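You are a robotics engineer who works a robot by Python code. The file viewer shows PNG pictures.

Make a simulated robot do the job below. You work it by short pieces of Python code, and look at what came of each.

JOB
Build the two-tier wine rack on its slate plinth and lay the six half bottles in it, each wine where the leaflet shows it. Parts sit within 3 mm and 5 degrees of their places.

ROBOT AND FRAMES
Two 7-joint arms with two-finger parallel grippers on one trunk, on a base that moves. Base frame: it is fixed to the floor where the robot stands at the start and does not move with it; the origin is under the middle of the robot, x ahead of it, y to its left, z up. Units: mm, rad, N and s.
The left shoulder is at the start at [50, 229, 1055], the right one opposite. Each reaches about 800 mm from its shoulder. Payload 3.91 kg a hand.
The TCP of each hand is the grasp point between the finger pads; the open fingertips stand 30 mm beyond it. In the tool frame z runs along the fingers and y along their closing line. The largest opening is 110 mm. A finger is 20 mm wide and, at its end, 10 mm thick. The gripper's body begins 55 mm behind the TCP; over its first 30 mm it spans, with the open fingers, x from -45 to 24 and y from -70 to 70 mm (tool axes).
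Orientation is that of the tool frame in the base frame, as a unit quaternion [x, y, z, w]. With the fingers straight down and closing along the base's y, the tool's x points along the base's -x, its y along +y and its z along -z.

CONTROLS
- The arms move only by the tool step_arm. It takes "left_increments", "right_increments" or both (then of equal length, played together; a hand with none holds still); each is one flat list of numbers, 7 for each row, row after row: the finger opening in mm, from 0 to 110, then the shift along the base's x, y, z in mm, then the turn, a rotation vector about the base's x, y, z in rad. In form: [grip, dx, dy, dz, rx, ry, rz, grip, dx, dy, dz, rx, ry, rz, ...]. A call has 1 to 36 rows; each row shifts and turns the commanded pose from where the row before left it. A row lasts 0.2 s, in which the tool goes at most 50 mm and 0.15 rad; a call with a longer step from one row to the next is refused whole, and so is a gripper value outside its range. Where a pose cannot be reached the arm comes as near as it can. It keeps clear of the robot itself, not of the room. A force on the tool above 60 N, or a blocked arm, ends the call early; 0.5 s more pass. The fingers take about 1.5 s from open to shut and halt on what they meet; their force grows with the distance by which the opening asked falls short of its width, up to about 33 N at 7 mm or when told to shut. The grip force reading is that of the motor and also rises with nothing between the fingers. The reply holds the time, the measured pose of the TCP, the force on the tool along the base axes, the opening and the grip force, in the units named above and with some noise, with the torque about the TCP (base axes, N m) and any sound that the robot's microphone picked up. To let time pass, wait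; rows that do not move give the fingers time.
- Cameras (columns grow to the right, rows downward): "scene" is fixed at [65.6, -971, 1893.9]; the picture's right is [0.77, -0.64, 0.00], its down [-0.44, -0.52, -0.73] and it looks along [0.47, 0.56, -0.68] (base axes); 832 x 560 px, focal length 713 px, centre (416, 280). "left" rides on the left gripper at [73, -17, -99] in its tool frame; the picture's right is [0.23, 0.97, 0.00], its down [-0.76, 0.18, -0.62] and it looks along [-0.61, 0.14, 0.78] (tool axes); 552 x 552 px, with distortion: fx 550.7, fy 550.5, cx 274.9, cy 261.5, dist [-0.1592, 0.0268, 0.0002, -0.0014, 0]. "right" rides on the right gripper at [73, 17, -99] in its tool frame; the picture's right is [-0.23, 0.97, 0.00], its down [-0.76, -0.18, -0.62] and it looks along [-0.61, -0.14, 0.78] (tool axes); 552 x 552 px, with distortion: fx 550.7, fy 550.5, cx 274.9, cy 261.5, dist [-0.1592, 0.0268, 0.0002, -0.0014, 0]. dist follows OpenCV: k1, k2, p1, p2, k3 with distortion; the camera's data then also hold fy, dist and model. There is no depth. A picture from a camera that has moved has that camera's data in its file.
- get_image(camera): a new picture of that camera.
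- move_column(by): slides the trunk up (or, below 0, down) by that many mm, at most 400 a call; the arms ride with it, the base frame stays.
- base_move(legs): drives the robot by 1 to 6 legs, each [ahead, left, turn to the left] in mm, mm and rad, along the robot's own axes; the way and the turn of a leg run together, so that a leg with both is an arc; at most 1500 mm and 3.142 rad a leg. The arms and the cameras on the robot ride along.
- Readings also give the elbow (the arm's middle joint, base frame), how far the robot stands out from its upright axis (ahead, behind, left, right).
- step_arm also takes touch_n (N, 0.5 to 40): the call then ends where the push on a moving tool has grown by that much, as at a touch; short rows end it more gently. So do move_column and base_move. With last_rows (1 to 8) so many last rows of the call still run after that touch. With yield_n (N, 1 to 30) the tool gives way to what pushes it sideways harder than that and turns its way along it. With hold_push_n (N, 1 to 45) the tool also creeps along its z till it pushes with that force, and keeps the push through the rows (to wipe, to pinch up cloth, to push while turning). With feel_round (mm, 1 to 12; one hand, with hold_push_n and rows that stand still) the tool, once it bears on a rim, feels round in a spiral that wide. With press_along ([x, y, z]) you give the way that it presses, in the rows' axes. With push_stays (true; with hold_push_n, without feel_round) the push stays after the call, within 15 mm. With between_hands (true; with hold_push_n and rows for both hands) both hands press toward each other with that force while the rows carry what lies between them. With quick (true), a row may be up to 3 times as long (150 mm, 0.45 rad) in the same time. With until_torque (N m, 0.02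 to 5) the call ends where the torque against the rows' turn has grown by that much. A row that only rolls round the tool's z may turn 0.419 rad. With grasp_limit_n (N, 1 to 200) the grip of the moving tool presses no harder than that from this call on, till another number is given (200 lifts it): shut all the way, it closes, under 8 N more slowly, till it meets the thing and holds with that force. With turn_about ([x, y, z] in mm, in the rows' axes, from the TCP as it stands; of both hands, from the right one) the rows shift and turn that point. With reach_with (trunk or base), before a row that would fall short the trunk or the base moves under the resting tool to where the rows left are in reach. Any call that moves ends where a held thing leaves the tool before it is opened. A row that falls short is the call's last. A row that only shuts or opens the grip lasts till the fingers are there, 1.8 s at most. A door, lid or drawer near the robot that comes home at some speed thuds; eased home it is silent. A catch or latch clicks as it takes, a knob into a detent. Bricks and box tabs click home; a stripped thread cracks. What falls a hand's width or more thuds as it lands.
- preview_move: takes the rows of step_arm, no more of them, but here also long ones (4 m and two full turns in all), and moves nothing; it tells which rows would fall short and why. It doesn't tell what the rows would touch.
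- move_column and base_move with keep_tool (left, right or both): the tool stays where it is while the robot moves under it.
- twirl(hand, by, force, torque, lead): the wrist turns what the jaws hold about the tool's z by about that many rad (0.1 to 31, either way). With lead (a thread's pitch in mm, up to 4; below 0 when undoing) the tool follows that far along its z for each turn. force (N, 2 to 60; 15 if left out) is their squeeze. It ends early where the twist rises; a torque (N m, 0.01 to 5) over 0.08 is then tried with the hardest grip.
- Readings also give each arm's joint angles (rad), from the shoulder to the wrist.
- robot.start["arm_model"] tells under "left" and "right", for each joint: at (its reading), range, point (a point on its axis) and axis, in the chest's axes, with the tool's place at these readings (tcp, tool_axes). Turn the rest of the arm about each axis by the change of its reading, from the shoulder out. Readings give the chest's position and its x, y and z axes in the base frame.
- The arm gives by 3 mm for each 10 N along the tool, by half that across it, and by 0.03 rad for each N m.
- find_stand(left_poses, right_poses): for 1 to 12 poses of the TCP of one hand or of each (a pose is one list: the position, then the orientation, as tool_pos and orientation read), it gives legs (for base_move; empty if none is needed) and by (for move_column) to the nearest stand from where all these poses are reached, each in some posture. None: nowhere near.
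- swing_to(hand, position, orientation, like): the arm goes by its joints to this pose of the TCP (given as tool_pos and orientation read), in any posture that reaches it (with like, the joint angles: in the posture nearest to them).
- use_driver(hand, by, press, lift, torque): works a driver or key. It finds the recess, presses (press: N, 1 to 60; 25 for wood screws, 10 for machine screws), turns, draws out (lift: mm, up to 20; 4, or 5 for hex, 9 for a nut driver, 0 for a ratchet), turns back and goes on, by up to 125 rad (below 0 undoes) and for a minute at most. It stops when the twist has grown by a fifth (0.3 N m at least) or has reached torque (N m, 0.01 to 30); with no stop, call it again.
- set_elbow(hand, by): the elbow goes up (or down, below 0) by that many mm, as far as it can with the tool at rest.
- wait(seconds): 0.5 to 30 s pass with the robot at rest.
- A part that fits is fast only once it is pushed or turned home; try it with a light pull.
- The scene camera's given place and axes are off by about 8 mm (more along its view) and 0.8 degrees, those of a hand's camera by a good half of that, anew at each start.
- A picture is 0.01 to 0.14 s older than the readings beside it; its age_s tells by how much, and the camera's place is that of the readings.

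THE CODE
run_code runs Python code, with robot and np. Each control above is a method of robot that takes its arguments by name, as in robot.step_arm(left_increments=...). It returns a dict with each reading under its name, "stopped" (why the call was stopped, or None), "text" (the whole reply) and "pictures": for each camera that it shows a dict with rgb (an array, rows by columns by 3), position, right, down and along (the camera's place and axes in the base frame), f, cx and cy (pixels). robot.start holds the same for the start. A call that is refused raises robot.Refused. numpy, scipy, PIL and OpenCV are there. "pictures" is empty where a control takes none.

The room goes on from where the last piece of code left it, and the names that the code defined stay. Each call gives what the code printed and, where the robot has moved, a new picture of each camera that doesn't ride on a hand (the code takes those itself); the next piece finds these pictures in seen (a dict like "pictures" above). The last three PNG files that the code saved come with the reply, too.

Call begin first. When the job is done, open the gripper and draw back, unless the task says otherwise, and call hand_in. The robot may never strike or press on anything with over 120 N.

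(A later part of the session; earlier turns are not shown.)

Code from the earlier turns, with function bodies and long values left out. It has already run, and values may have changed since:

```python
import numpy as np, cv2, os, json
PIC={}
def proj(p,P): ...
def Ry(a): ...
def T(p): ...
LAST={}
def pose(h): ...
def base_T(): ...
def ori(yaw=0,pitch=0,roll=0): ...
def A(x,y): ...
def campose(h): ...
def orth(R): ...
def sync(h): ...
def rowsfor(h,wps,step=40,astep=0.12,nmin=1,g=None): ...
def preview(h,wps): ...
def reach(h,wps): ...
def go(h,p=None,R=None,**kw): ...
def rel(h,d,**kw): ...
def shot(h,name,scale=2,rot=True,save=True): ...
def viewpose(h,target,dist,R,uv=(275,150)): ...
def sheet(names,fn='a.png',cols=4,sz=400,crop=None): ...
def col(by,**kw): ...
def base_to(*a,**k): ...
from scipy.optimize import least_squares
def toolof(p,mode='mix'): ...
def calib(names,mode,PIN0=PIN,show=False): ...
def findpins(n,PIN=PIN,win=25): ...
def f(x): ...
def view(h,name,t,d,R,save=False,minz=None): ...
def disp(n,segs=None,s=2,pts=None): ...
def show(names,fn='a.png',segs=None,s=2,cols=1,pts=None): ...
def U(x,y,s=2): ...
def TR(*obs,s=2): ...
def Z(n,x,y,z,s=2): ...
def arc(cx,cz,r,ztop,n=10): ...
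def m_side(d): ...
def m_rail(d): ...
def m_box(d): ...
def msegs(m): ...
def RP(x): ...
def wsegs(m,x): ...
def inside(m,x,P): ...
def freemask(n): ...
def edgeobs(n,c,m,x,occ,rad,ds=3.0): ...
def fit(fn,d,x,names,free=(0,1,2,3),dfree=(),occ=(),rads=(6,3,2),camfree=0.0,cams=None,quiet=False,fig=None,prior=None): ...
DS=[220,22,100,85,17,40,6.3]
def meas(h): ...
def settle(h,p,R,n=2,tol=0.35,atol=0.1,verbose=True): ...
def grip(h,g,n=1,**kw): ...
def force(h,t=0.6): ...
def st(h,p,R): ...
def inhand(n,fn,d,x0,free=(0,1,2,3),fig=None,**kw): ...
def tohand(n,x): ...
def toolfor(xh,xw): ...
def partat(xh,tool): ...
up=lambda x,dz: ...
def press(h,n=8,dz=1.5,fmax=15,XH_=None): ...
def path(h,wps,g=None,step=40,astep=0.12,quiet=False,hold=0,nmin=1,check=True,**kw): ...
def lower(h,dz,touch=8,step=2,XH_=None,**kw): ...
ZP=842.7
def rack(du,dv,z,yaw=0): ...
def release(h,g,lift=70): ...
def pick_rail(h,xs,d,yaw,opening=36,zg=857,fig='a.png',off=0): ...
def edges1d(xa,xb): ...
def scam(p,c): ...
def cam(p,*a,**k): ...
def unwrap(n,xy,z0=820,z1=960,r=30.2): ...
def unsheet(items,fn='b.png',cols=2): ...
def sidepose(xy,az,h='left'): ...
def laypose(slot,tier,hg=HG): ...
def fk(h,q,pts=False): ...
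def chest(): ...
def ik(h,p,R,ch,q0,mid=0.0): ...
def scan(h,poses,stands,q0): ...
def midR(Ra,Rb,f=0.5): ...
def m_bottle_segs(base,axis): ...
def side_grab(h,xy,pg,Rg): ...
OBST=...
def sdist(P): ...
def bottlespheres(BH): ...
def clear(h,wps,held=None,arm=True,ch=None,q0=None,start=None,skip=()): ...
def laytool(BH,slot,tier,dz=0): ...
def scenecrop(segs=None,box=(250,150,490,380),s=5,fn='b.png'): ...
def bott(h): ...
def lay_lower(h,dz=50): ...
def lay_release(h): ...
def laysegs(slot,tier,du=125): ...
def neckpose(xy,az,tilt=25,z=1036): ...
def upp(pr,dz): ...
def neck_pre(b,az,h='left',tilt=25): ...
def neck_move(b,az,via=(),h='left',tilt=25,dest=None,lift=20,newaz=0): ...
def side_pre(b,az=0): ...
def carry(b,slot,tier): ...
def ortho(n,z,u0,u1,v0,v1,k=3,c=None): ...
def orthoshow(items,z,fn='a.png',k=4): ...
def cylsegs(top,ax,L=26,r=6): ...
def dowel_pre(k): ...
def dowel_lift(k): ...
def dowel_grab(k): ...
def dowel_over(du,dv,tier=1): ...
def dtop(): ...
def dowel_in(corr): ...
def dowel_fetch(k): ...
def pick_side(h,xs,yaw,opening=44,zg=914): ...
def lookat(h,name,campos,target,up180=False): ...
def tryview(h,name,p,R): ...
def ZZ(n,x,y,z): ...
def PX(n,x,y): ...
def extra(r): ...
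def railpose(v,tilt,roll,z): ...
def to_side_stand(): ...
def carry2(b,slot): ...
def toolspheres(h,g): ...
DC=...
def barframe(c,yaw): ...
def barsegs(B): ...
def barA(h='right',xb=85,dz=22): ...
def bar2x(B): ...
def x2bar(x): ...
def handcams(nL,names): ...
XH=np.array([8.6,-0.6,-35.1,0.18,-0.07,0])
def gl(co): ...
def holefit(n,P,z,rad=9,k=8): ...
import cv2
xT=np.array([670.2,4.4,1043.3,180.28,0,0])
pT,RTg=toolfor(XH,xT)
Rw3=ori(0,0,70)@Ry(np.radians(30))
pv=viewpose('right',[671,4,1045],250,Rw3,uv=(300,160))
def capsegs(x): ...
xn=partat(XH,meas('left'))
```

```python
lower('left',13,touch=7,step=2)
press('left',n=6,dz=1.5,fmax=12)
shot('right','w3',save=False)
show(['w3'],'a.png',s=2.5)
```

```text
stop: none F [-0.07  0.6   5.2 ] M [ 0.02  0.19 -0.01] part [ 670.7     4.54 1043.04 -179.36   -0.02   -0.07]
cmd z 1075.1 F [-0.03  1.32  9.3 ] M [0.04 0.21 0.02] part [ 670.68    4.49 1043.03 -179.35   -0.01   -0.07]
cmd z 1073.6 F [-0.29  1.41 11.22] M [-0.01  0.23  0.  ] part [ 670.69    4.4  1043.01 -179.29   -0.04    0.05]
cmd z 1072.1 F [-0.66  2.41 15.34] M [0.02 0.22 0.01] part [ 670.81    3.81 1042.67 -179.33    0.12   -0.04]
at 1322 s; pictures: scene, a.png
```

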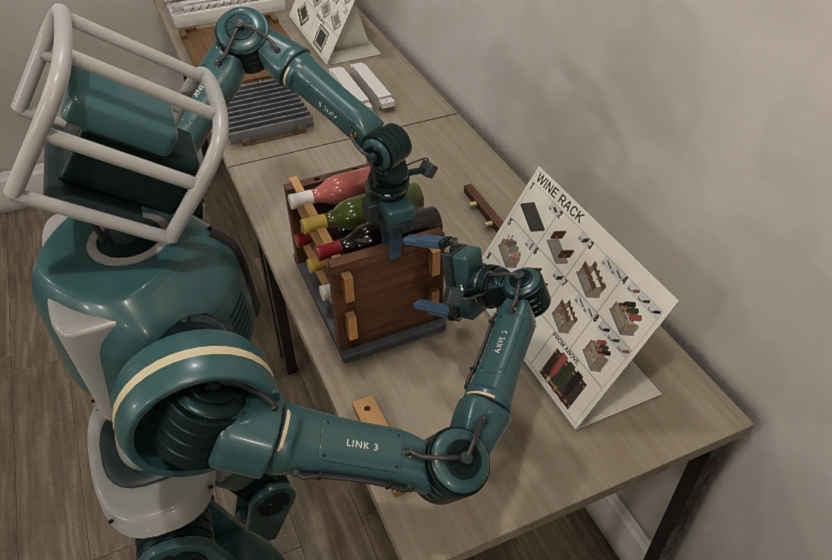

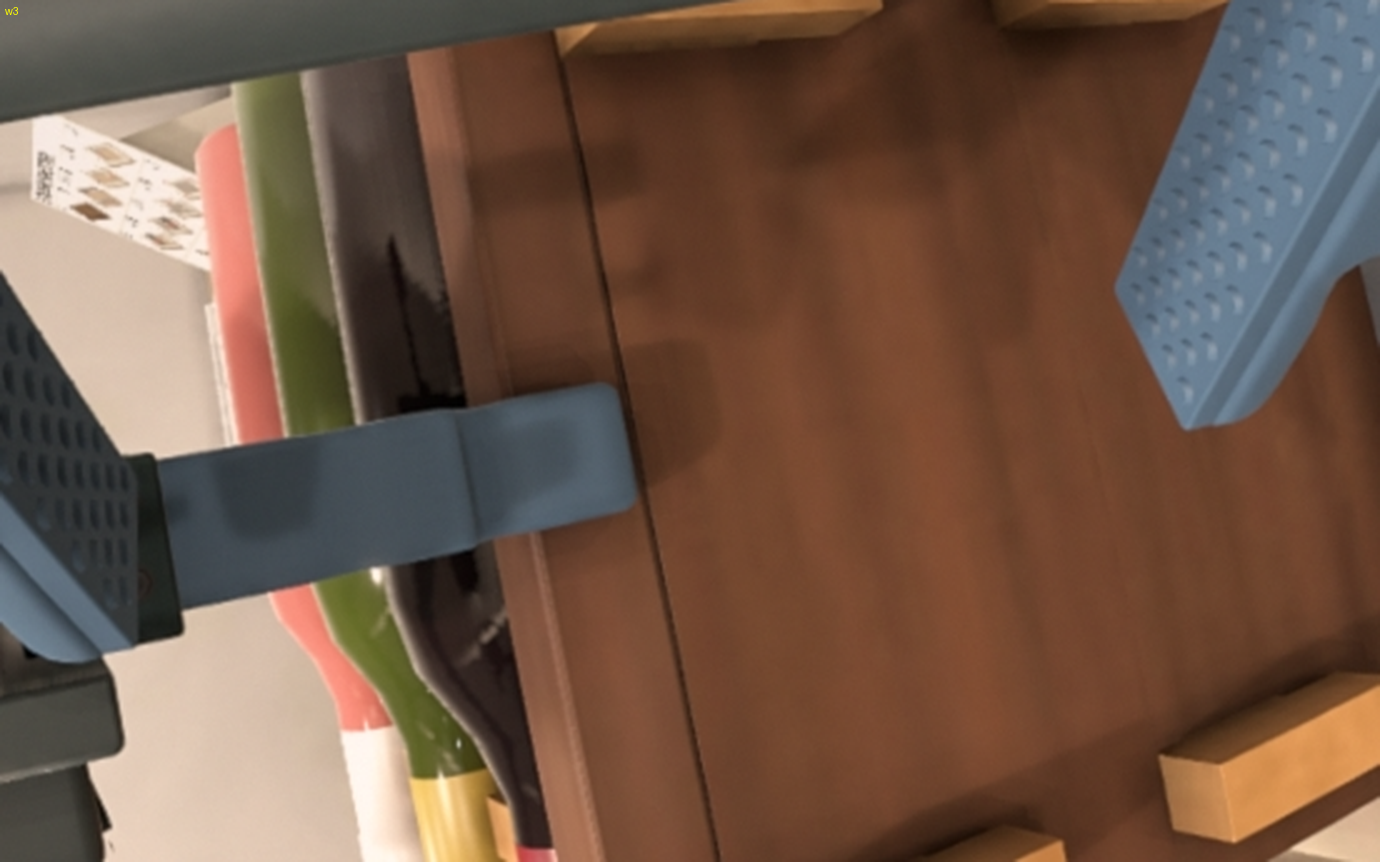

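```python
release('left',27,lift=90)
shot('right','w4',save=False); shot('left','w4L',save=False)
show(['w4','w4L'],'a.png',s=1.7)
OBST['rack']=('box',(556,797,-24,312,820,1066))
```

```text
left p=[ 678.27    3.47 1076.9 ] z=[0.002, 0.0, -1.0] y=[0.009, -1.0, -0.0] F=[ 0.48 -0.59  0.4 ] open=27.1 gf=0.0 stop=None
lifted None
at 1328 s; pictures: scene, a.png
```

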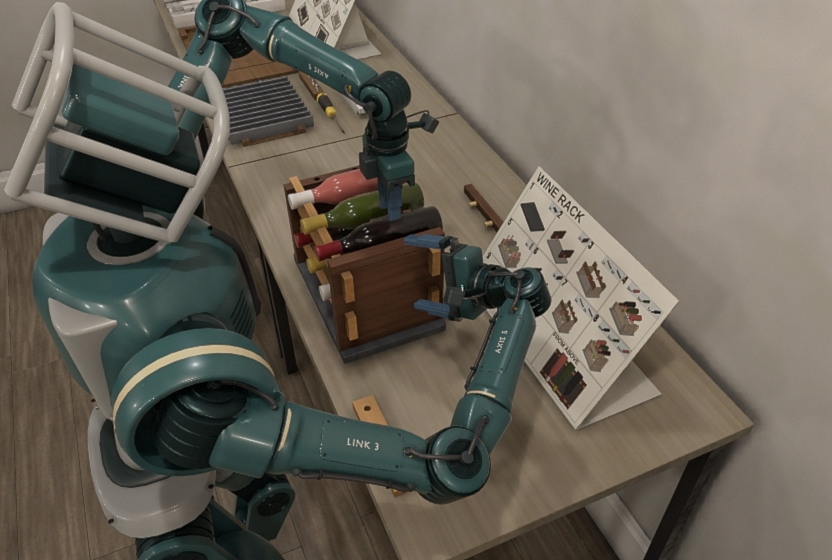

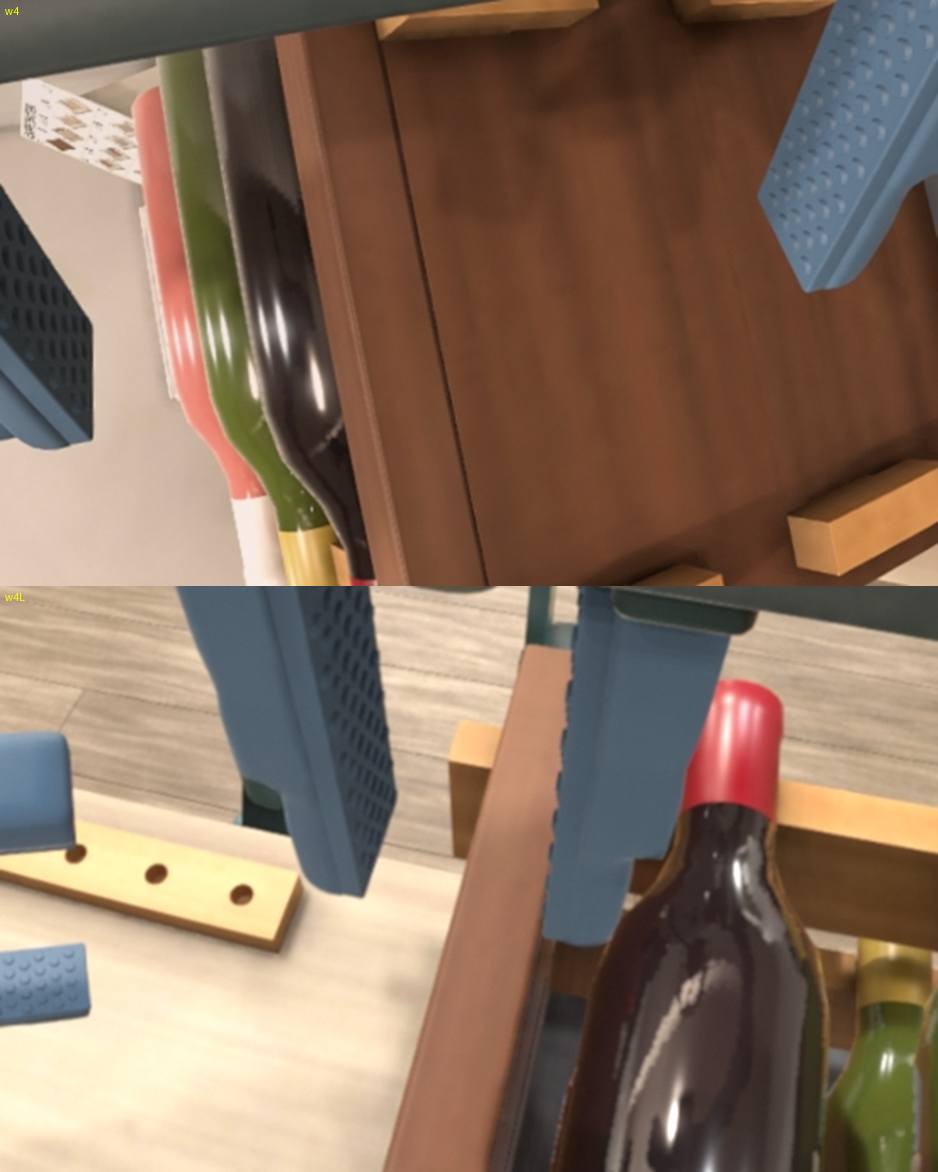

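```python
rel('right',[-20,-120,110],quiet=True)
go('right',np.array([600,-280,1220.]),ori(0,0,30),quiet=True)
go('left',np.array([660,60,1230.]),ori(120,0),quiet=True,g=110)
print(LAST['left_joint angles'],LAST['right_joint angles'])
print(np.linalg.norm(np.diff(fk('left',np.array(LAST['left_joint angles']),True)[2],axis=0),axis=1))
qL=np.array(LAST['left_joint angles'])
for yaw_,vv in ((90,195),(90,365)):
    print(yaw_,vv)
    scan('left',[(np.array([1037,vv,853.]),ori(yaw_,0)),(np.array([1037,vv,920.]),ori(yaw_,0))],[(u_,v_,z_,a_) for u_,v_,a_ in ((320,50,0),(300,100,-25),(300,150,-40),(300,250,-40),(280,250,-55)) for z_ in (1100,1180)],qL)
```

```text
[2.33, 0.759, -1.916, 1.796, -1.005, 1.653, -0.091] [1.576, 0.983, -1.0, 2.096, -1.072, 1.566, -1.899]
[ 64.4   93.01 217.85  98.14 203.93  55.  ]
90 195
(320, 50, 1100, 0) X0.10(j4) el[680, 240, 1070] X0.10(j4) el[680, 240, 1100]
(320, 50, 1180, 0) X0.10(j4) el[670, 240, 1110] X0.10(j4) el[680, 240, 1150]
(300, 100, 1100, -25) 0.39(j4) el[750, 280, 1080] 0.45(j6) el[750, 290, 1110]
(300, 100, 1180, -25) X0.11(j4) el[740, 240, 1110] 0.36(j4) el[750, 280, 1150]
(300, 150, 1100, -40) 0.59(j6) el[790, 360, 1090] 0.46(j6) el[790, 360, 1120]
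(300, 150, 1180, -40) 0.72(j6) el[790, 340, 1130] 0.59(j6) el[790, 360, 1160]
(300, 250, 1100, -40) 0.57(j6) el[790, 370, 1080] 0.46(j6) el[800, 370, 1120]
(300, 250, 1180, -40) 0.45(j4) el[790, 340, 1120] 0.58(j6) el[790, 370, 1150]
(280, 250, 1100, -55) 0.58(j6) el[800, 380, 1090] 0.44(j6) el[800, 380, 1110]
(280, 250, 1180, -55) 0.74(j6) el[800, 360, 1130] 0.59(j6) el[800, 380, 1160]
90 365
(320, 50, 1100, 0) X0.10(j4) el[680, 320, 1070] X0.10(j4) el[680, 320, 1100]
(320, 50, 1180, 0) X0.10(j4) el[670, 320, 1110] X0.10(j4) el[680, 320, 1150]
(300, 100, 1100, -25) 0.43(j4) el[740, 380, 1080] 0.44(j6) el[740, 380, 1110]
(300, 100, 1180, -25) X0.12(j4) el[740, 330, 1110] 0.40(j4) el[740, 370, 1150]
(300, 150, 1100, -40) 0.59(j6) el[750, 450, 1090] 0.43(j6) el[750, 460, 1110]
(300, 150, 1180, -40) 0.76(j6) el[760, 430, 1140] 0.60(j6) el[750, 450, 1160]
(300, 250, 1100, -40) 0.59(j6) el[770, 510, 1090] 0.45(j6) el[770, 510, 1110]
(300, 250, 1180, -40) 0.74(j6) el[780, 490, 1130] 0.59(j6) el[770, 500, 1160]
(280, 250, 1100, -55) 0.61(j6) el[770, 490, 1090] 0.40(j6) el[770, 490, 1100]
(280, 250, 1180, -55) 0.82(j6) el[780, 470, 1150] 0.64(j6) el[770, 490, 1170]
at 1333 s; pictures: scene
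```

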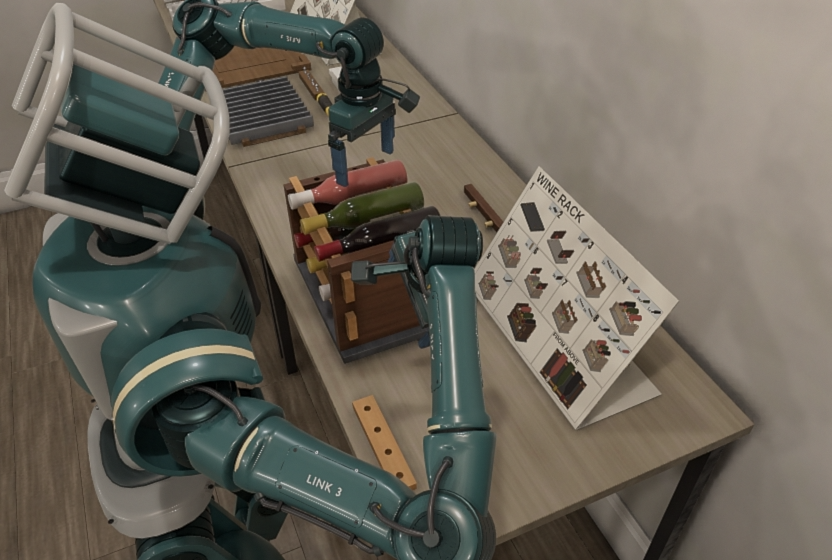

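```python
scan('left',[(np.array([1037,365,853.]),ori(90,0)),(np.array([1037,365,950.]),ori(90,0)),(np.array([850,480,1000.]),ori(60,0))],[(u_,v_,z_,a_) for u_,v_,a_ in ((280,260,-40),(280,300,-40),(270,300,-50),(260,320,-60)) for z_ in (1140,1180)],qL)
go('left',np.array([640,120,1250.]),ori(90,0),quiet=True)
base_to(230,300,0)
```

```text
(280, 260, 1140, -40) 0.65(j6) el[770, 480, 1110] 0.47(j6) el[760, 490, 1150] 0.58(j2) el[610, 660, 1240]
(280, 260, 1180, -40) 0.64(j4) el[760, 460, 1120] 0.54(j6) el[760, 490, 1170] 0.63(j4) el[620, 660, 1260]
(280, 300, 1140, -40) 0.64(j6) el[770, 490, 1100] 0.47(j6) el[770, 500, 1150] 0.61(j2) el[630, 680, 1240]
(280, 300, 1180, -40) 0.59(j4) el[770, 480, 1120] 0.54(j6) el[770, 500, 1170] 0.61(j4) el[640, 690, 1250]
(270, 300, 1140, -50) 0.67(j6) el[770, 500, 1110] 0.45(j6) el[770, 510, 1140] 0.46(j2) el[620, 670, 1240]
(270, 300, 1180, -50) 0.75(j6) el[780, 480, 1130] 0.53(j6) el[770, 510, 1170] 0.49(j2) el[630, 670, 1270]
(260, 320, 1140, -60) 0.71(j6) el[780, 490, 1120] 0.43(j6) el[770, 510, 1140] 0.28(j2) el[610, 660, 1220]
(260, 320, 1180, -60) 0.80(j6) el[780, 480, 1150] 0.54(j6) el[770, 500, 1170] 0.30(j2) el[620, 660, 1260]
base [228.43 303.75  -0.  ] None [461.0, 295.0, 535.0, 547.0]
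at 1339 s; pictures: scene
```

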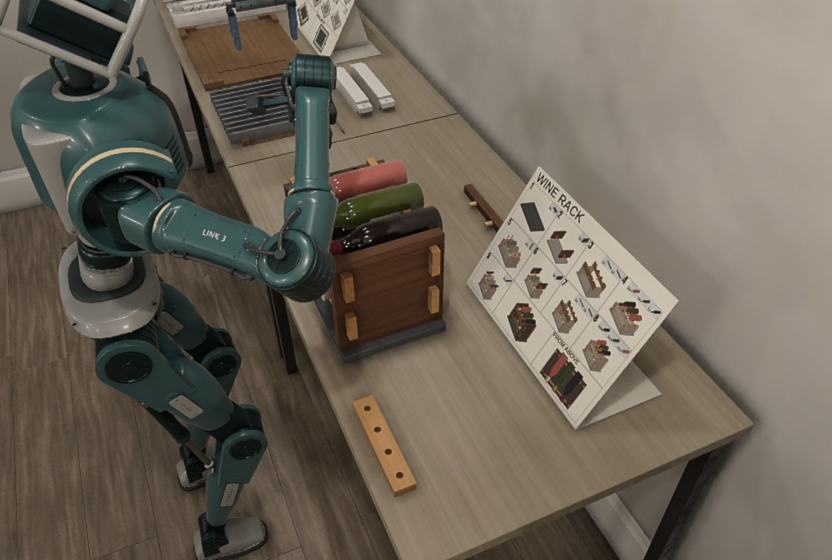

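```python
base_to(275,290,np.radians(-42))
print(pose('left')[0],pose('right')[0],T(LAST['right_elbow']),T(LAST['left_elbow']),chest()[0])
B2=barframe((1036,280,831),0)
Rv=ori(90,0)@Ry(np.radians(20))
pv=viewpose('left',B2[0],330,Rv,uv=(275,140)); print(pv,Rv.round(2))
pv2=np.array([1000,330,1000.])
print(preview('left',[(np.array([880,380,1150.]),ori(90,0))])['text'])
```

```text
base [279.97 285.93  -0.73] None [462.0, 295.0, 535.0, 547.0]
[ 740.18  213.35 1249.6 ] [ 443.29  -55.62 1218.8 ] [ 138.16 -223.97 1238.5 ] [ 737.82  501.15 1363.5 ] [ 280.84  286.17 1227.5 ]
[1051.68  283.04 1039.85] [[-0.   -1.   -0.  ]
 [-0.94  0.   -0.34]
 [ 0.34  0.   -0.94]]
every row is in reach
at 1342 s; pictures: scene
```

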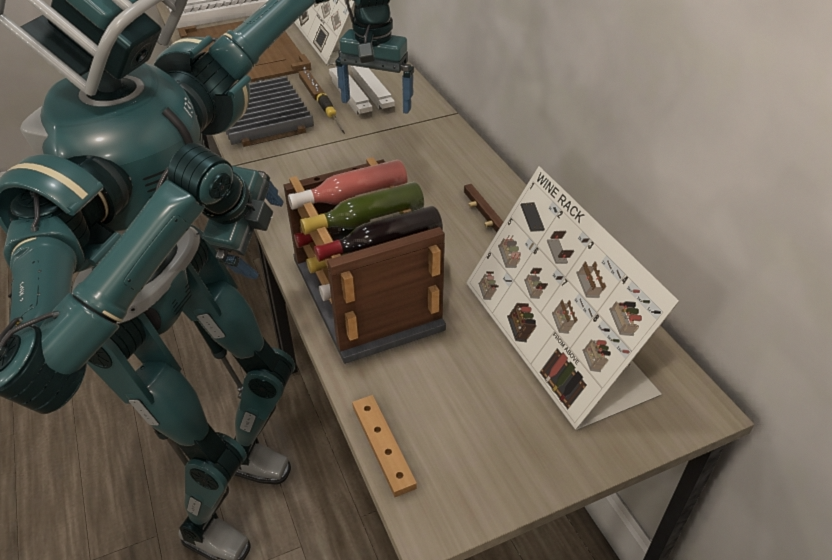

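```python
go('left',np.array([860,380,1200.]),ori(90,0),quiet=True)
col(-55)
w1=(np.array([1020,290,1030.]),Rv)
clear('left',[(np.array([980,340,1100.]),ori(90,0)),w1])
path('left',[(np.array([980,340,1100.]),ori(90,0)),w1],quiet=True); shot('left','c2a',save=False)
w2=(np.array([1030,300,960.]),ori(90,0))
clear('left',[w2]); path('left',[w2],quiet=True); shot('left','c2b',save=False)
show(['c2a','c2b'],'a.png',segs=barsegs(B2),s=2)
```

```text
chest [347.2, 200.5, 1170.4] [-391.0, 112.0] None
clearance [(('hand', 'rack'), 72), (('hand', 'top'), 110), (('hand', 'wall'), 116), (('arm', 'wall'), 132), (('hand', 'leaflet'), 145)] joint margin 0.19
clearance [(('hand', 'leaflet'), 94), (('arm', 'rack'), 97), (('hand', 'wall'), 106), (('hand', 'table'), 110), (('arm', 'wall'), 123)] joint margin 0.52
at 1348 s; pictures: scene, a.png
```

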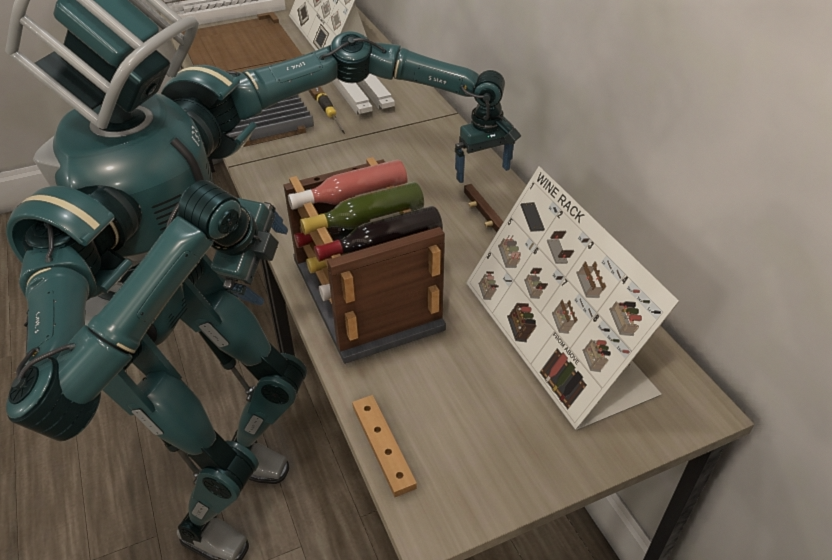

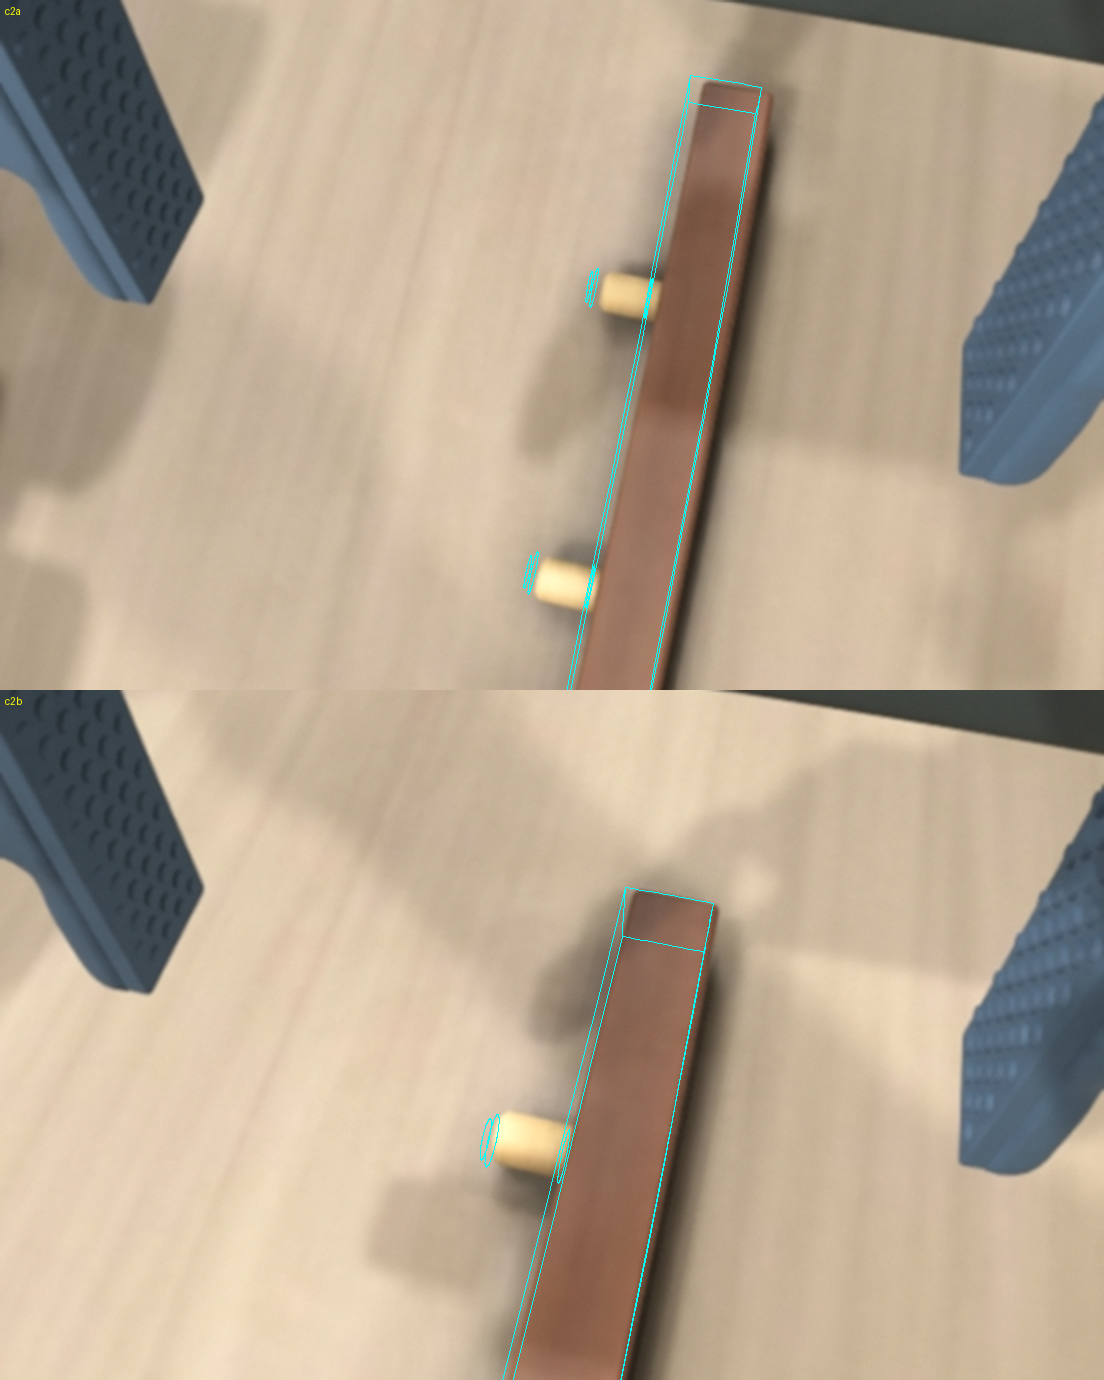

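```python
robot.wait(seconds=0.5); force('left'); shot('left','c2c',save=False)
xc2,_=fit(m_box,DC,[1038.5,279,820,90,0,0],['c2c'],free=(0,1,3))
fit(m_box,DC,[1038.5,279,820,90,0,0],['c2a'],free=(0,1,3))
B2=barframe((xc2[0],xc2[1],831),xc2[3]-90)
RG2=ori(xc2[3],0); pG=B2[0]+B2[1][:,0]*85+[0,0,22.3]
print(pG)
go('left',pG+[0,0,60],RG2,g=52,quiet=True); force('left'); shot('left','c2d',save=False)
show(['c2c','c2d'],'a.png',segs=barsegs(B2),s=2)
print(preview('left',[(pG,RG2)])['text'])
```

```text
pose [1038.29  280.81  820.     89.54    0.      0.  ] dims  n 101 med px 0.1 off 
pose [1038.83  280.11  820.     89.7     0.      0.  ] dims  n 123 med px 0.48 off 
[1038.97  365.81  853.3 ]
every row is in reach
at 1351 s; pictures: scene, a.png
```

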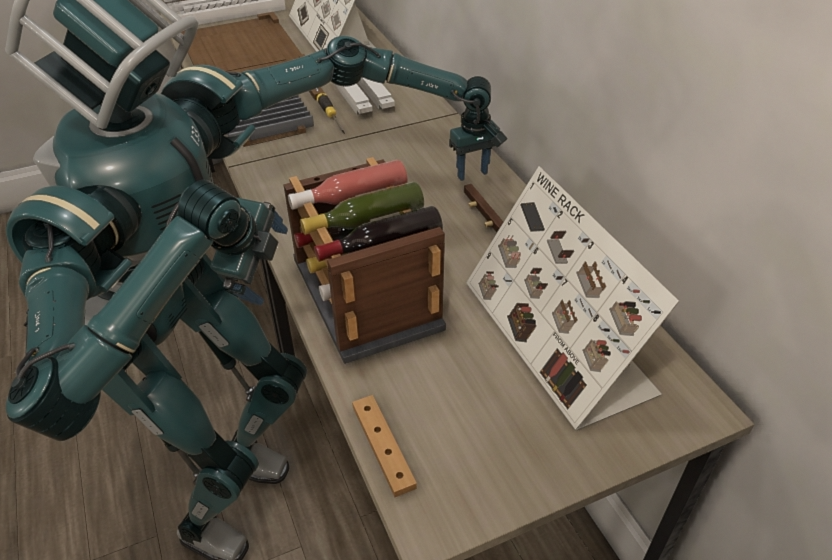

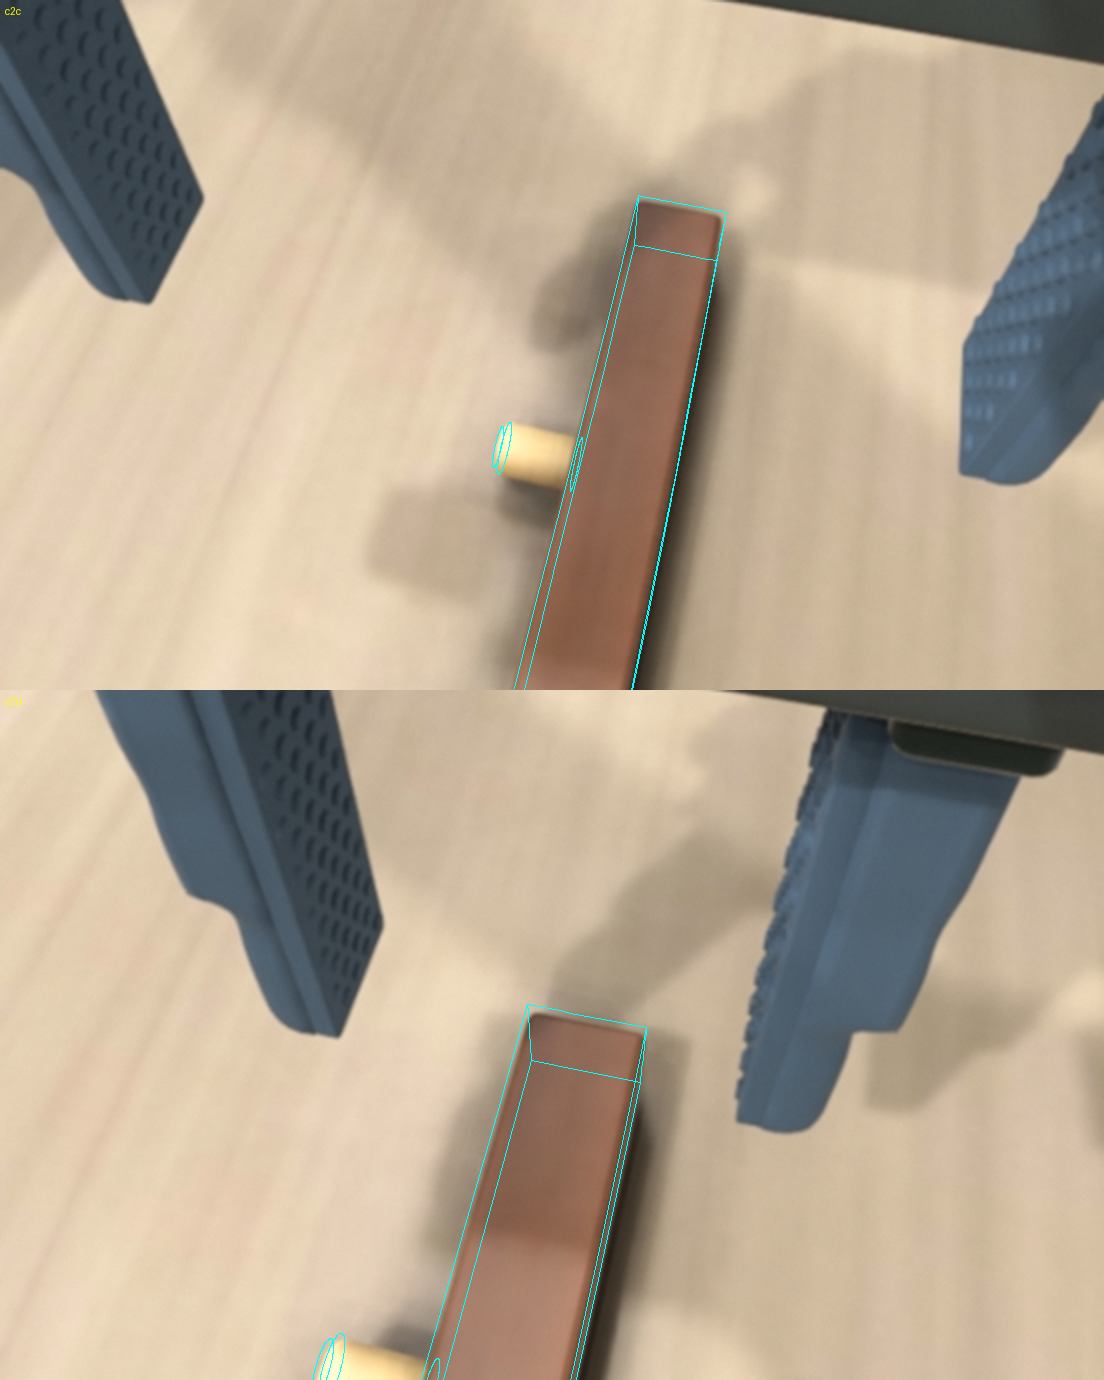

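```python
pG=pG+[0,-0.8,0]
go('left',pG+[0,0,25],RG2,quiet=True)
r=go('left',pG,RG2,step=5,touch_n=6,check=False)
assert not r['stopped']
settle('left',pG,RG2,2)
grip('left',0,grasp_limit_n=200)
print(force('left')); tG2=meas('left'); print(tG2[0])
shot('left','c2e',save=False)
rel('left',[0,0,30],step=8)
print(force('left'))
shot('left','c2f',save=False)
def barA2(h='left',xb=85,dz=22.3):
    t,R=meas(h)   # bar x = -tool x, bar z = -tool y, bar y = -tool z
    return t+R[:,0]*xb+R[:,2]*dz, np.stack([-R[:,0],-R[:,2],-R[:,1]],1)
print(np.linalg.det(barA2()[1]))
show(['c2e','c2f'],'a.png',s=1.5,segs=barsegs(barA2()))
```

```text
left p=[1037.5   364.03  852.4 ] z=[-0.001, -0.002, -1.0] y=[-1.0, 0.01, 0.001] F=[-0.55 -0.26 -1.  ] open=52.2 gf=0.0 stop=None
   err [-1.47 -0.98 -0.9 ] [-0.09  0.07 -0.1 ]
settled left [1038.95  366.18  853.39] err [-0.02  1.17  0.09] [-0.11 -0.11  0.1 ]
left p=[1038.26  367.25  853.1 ] z=[0.002, -0.001, -1.0] y=[-1.0, 0.007, -0.002] F=[ 0.12 -0.07  0.1 ] open=21.0 gf=32.8 stop=None
(array([-0.06,  0.21, -0.2 ]), array([-0.01,  0.03, -0.04]))
[1038.99  366.38  853.03]
left p=[1038.66  365.81  885.  ] z=[0.002, 0.003, -1.0] y=[-1.0, 0.005, -0.002] F=[-0.56  0.15 -0.3 ] open=21.0 gf=32.9 stop=None
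   err [-0.69 -0.09  1.8 ] [-0.02 -0.12  0.13]
(array([ 0.05,  0.13, -0.82]), array([0.05, 0.  , 0.  ]))
0.9999999999999992
at 1358 s; pictures: scene, a.png
```

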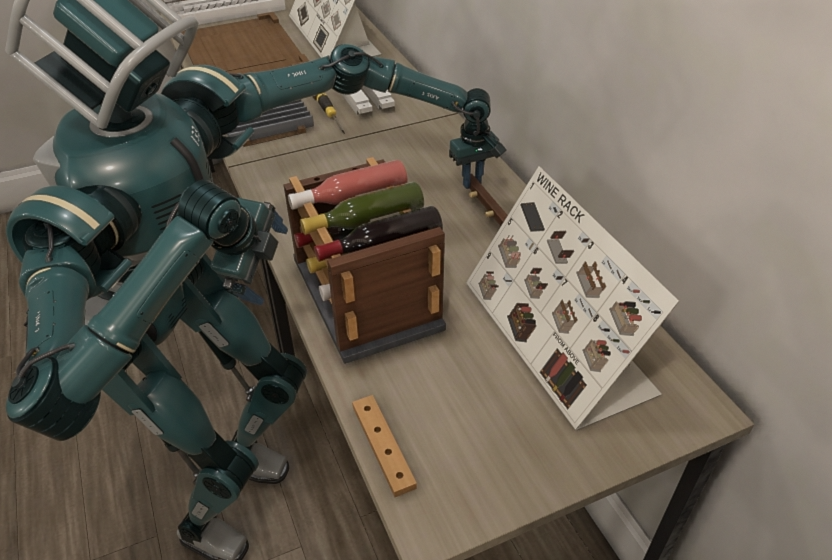

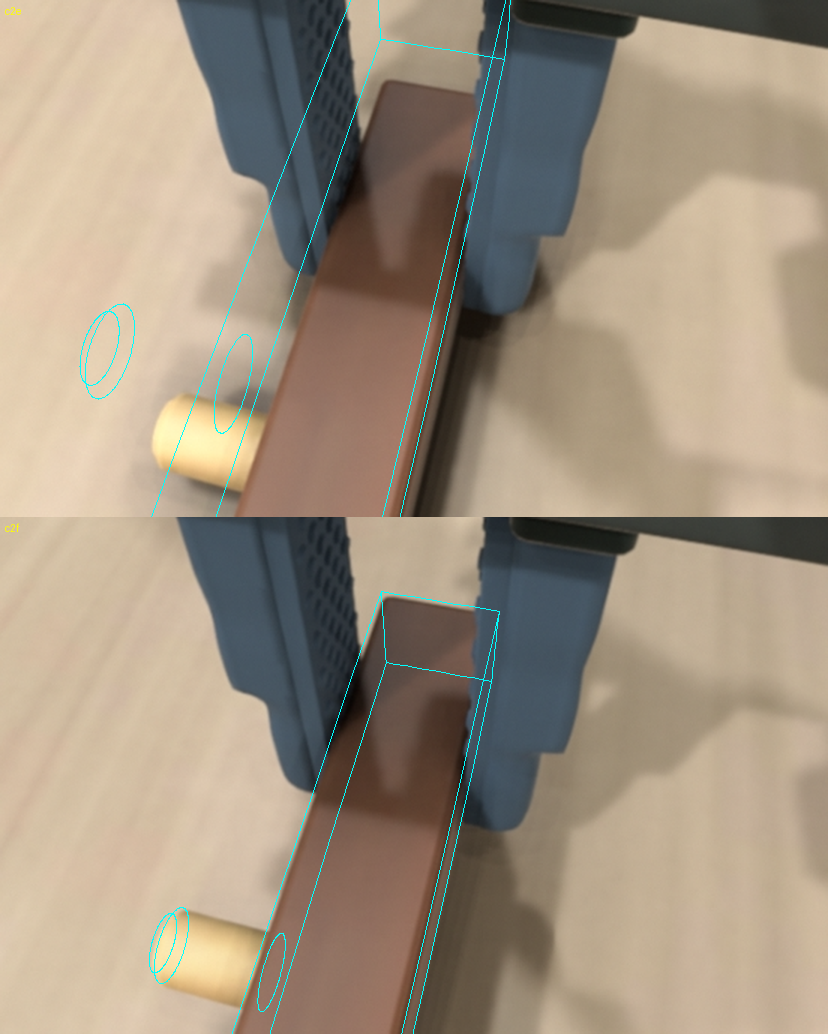

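```python
HELD2=np.array([(x,0,22,16) for x in np.linspace(-25,195,12)]+[(43,22,22,8),(127,22,22,8)],float)
wp=[(np.array([1010,420,980.]),RG2),(np.array([950,470,1100.]),RG2),(np.array([880,440,1170.]),ori(75,0)),(np.array([800,340,1190.]),ori(40,0))]
clear('left',wp,HELD2)
HB=np.array([620,440,1150.]); RA=ori(0,0,-45); RB=ori(0,0,45)
pA=HB-RA[:,0]*85-RA[:,2]*22.3; pB=HB+RB[:,0]*8-RB[:,2]*25
print(pA,pB)
stands=[(u_,v_,z_) for u_ in (200,250) for v_ in (400,450) for z_ in (1200,1250)]
scan('left',[(pA,RA),(pA-RA[:,2]*100,RA)],stands,np.array([-1.384,0.667,1.047,2.016,1.34,1.232,1.813])*0+np.array(LAST['left_joint angles']))
print()
scan('right',[(pB-RB[:,2]*100,RB),(pB,RB),(np.array([662,284,1078.]),ori(0,0)),(np.array([662,284,1170.]),ori(0,0))],stands,LAST['right_joint angles'])
```

```text
clearance [(('held', 'table'), 48), (('hand', 'table'), 57), (('held', 'top'), 62), (('held', 'rack'), 70), (('hand', 'rack'), 96)] joint margin -1
[ 705.    455.77 1165.77] [ 612.    422.32 1167.68]
(200, 400, 1200) 0.73(j6) el[510, 800, 1200] 0.56(j6) el[490, 820, 1240]
(200, 400, 1250) 0.73(j7) el[510, 800, 1220] 0.61(j6) el[490, 830, 1260]
(200, 450, 1200) 0.79(j6) el[530, 820, 1210] 0.62(j6) el[510, 850, 1250]
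(200, 450, 1250) 0.80(j7) el[530, 820, 1230] 0.67(j6) el[500, 860, 1260]
(250, 400, 1200) 0.75(j4) el[540, 820, 1200] 0.61(j6) el[510, 850, 1240]
(250, 400, 1250) 0.71(j4) el[540, 830, 1220] 0.66(j6) el[510, 860, 1250]
(250, 450, 1200) 0.78(j4) el[560, 840, 1210] 0.68(j6) el[540, 880, 1240]
(250, 450, 1250) 0.74(j4) el[560, 850, 1230] 0.73(j6) el[530, 880, 1260]

(200, 400, 1200) 0.68(j4) el[490, -20, 1240] 0.64(j4) el[520, 20, 1220] 0.52(j6) el[510, 30, 1290] 0.42(j6) el[490, 40, 1350]
(200, 400, 1250) 0.60(j4) el[490, -30, 1260] 0.60(j4) el[520, 10, 1230] 0.56(j6) el[520, 20, 1300] 0.48(j6) el[500, 30, 1360]
(200, 450, 1200) 0.67(j4) el[460, 0, 1240] 0.59(j4) el[490, 30, 1210] 0.49(j6) el[490, 40, 1280] 0.39(j6) el[470, 50, 1340]
(200, 450, 1250) 0.59(j4) el[460, -10, 1250] 0.55(j4) el[490, 30, 1220] 0.54(j6) el[490, 40, 1300] 0.45(j6) el[480, 40, 1360]
(250, 400, 1200) 0.50(j4) el[520, -40, 1250] 0.45(j4) el[560, 0, 1220] 0.53(j6) el[550, 10, 1290] 0.44(j6) el[520, 20, 1350]
(250, 400, 1250) 0.41(j4) el[520, -50, 1260] 0.41(j4) el[560, 0, 1240] 0.57(j6) el[560, 0, 1310] 0.50(j6) el[540, 10, 1370]
(250, 450, 1200) 0.49(j4) el[490, -20, 1240] 0.40(j4) el[530, 10, 1210] 0.50(j6) el[520, 20, 1280] 0.40(j6) el[500, 30, 1340]
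(250, 450, 1250) 0.40(j4) el[490, -30, 1250] 0.35(j4) el[530, 10, 1230] 0.53(j4) el[530, 20, 1300] 0.46(j6) el[510, 20, 1360]
at 1358 s; pictures: none, as the robot has not moved
```

```python
clear('left',wp[:2],HELD2)
path('left',wp[:2])
col(75)
wp2=[(np.array([880,470,1190.]),ori(70,0)),(np.array([830,400,1200.]),ori(30,0))]
clear('left',wp2,HELD2); print(preview('left',wp2)['text'], LAST['left_joint angles'])
```

```text
clearance [(('held', 'table'), 48), (('hand', 'table'), 57), (('held', 'leaflet'), 105), (('hand', 'wall'), 105), (('held', 'rack'), 126)] joint margin 0.1
left p=[ 949.45  469.96 1100.8 ] z=[0.002, 0.003, -1.0] y=[-1.0, 0.005, -0.002] F=[-1.07 -0.61 -0.6 ] open=21.0 gf=32.8 stop=None
   err [-0.55 -0.04  0.8 ] [ 0.18 -0.14  0.15]
chest [346.4, 200.2, 1243.8] [-466.0, 37.0] None
clearance [(('held', 'top'), 83), (('held', 'rack'), 87), (('hand', 'rack'), 131), (('hand', 'top'), 159), (('hand', 'wall'), 218)] joint margin 0.45
left hand would fall short: row 5 (row 5: joint 6 at its end (1 is at the shoulder); short by 27.0 mm and 0.227 rad; another posture of the arm reaches the last pose; with reach_with the robot looks for a place from which the rows are in reach) [2.323, 1.466, -2.019, 1.384, -1.557, 1.88, -0.944]
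at 1361 s; pictures: scene
```

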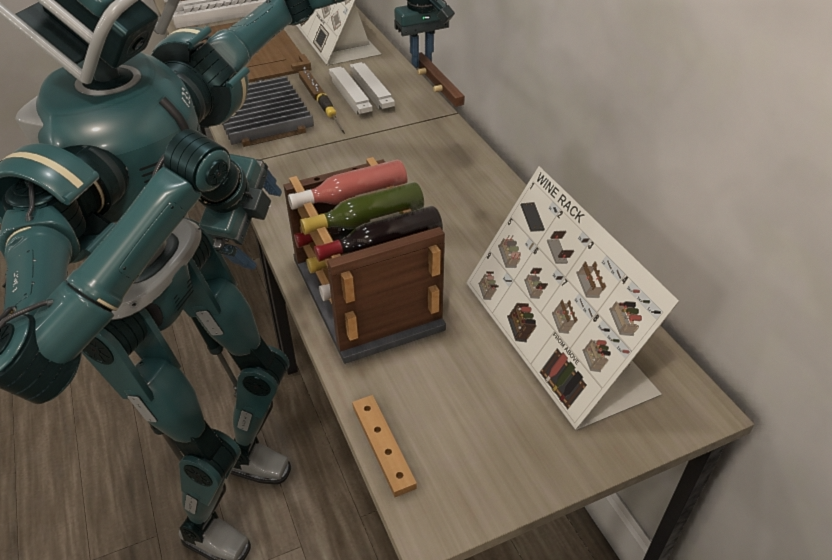

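```python
wp2=[(np.array([900,400,1200.]),ori(50,0,-20)),(np.array([860,280,1220.]),ori(10,0,-35))]
clear('left',wp2,HELD2); path('left',wp2); print(LAST['left_joint angles'],T(LAST['left_elbow']),pose('right')[0])
base_to(205,400,0)
print(pose('left')[0],pose('right')[0],T(LAST['left_elbow']),T(LAST['right_elbow']))
```

```text
clearance [(('held', 'top'), 88), (('held', 'rack'), 96), (('hand', 'top'), 127), (('hand', 'rack'), 132), (('hand', 'wall'), 199)] joint margin 0.22
left p=[ 859.94  279.53 1220.2 ] z=[0.099, -0.568, -0.817] y=[-0.145, 0.804, -0.577] F=[-0.91  0.26 -1.4 ] open=21.0 gf=32.8 stop=None
   err [-0.06 -0.47  0.2 ] [-0.23  0.11  0.12]
[2.255, 1.501, -1.855, 1.866, -1.239, 1.344, -1.833] [ 703.03  627.86 1264.7 ] [ 443.01  -56.11 1240.4 ]
base [202.48 400.85   0.01] None [469.0, 295.0, 595.0, 547.0]
[ 637.1   787.38 1221.3 ] [ 556.24  259.09 1239.6 ] [ 281.44  935.56 1264.9 ] [ 443.25  -73.6  1256.7 ]
at 1368 s; pictures: scene
```

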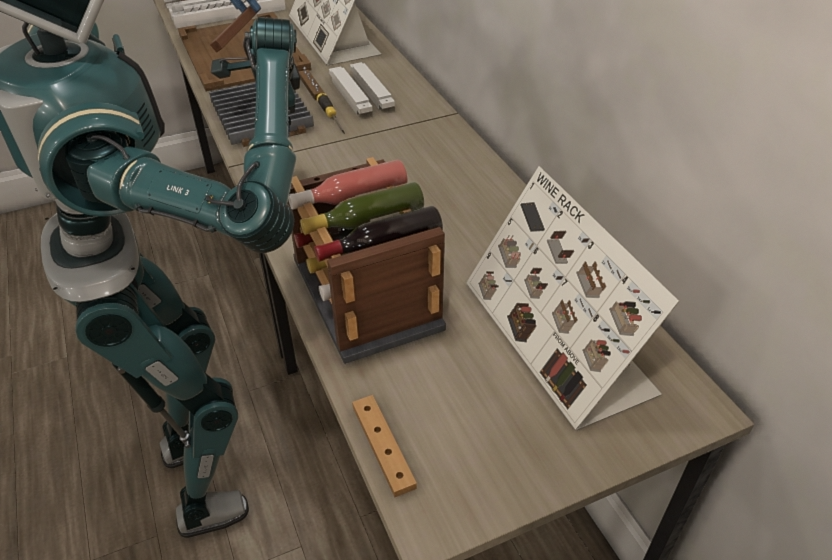

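```python
RD=ori(0,0)
ws=[np.array([610,284,1150.]),np.array([640,284,1125.]),np.array([600,300,1130.])]
clear('right',[(w_,RD) for w_ in ws])
for i,w_ in enumerate(ws):
    go('right',w_,RD,quiet=True); force('right',0.5); shot('right',f't{i}',save=False)
    print([np.round(np.r_[holefit(f't{i}',rack(du,140,0),1043.3)[0],holefit(f't{i}',rack(du,140,0),1043.3)[1:]],2).tolist() for du in (-42,42)])
show(['t0','t1'],'a.png',segs=wsegs(m_side(DS),rack(0,140,ZP+100)),s=2)
```

```text
clearance [(('hand', 'top'), 21), (('hand', 'rack'), 29), (('arm', 'top'), 187), (('arm', 'rack'), 193), (('hand', 'table'), 275)] joint margin 0.51
[[629.1, 283.37, 6.33, 0.03], [713.39, 283.72, 6.27, 0.07]]
[[628.02, 283.62, 6.39, 0.04], [712.43, 284.0, 6.31, 0.04]]
[[628.95, 282.9, 6.33, 0.03], [713.06, 283.19, 6.25, 0.07]]
at 1373 s; pictures: scene, a.png
```

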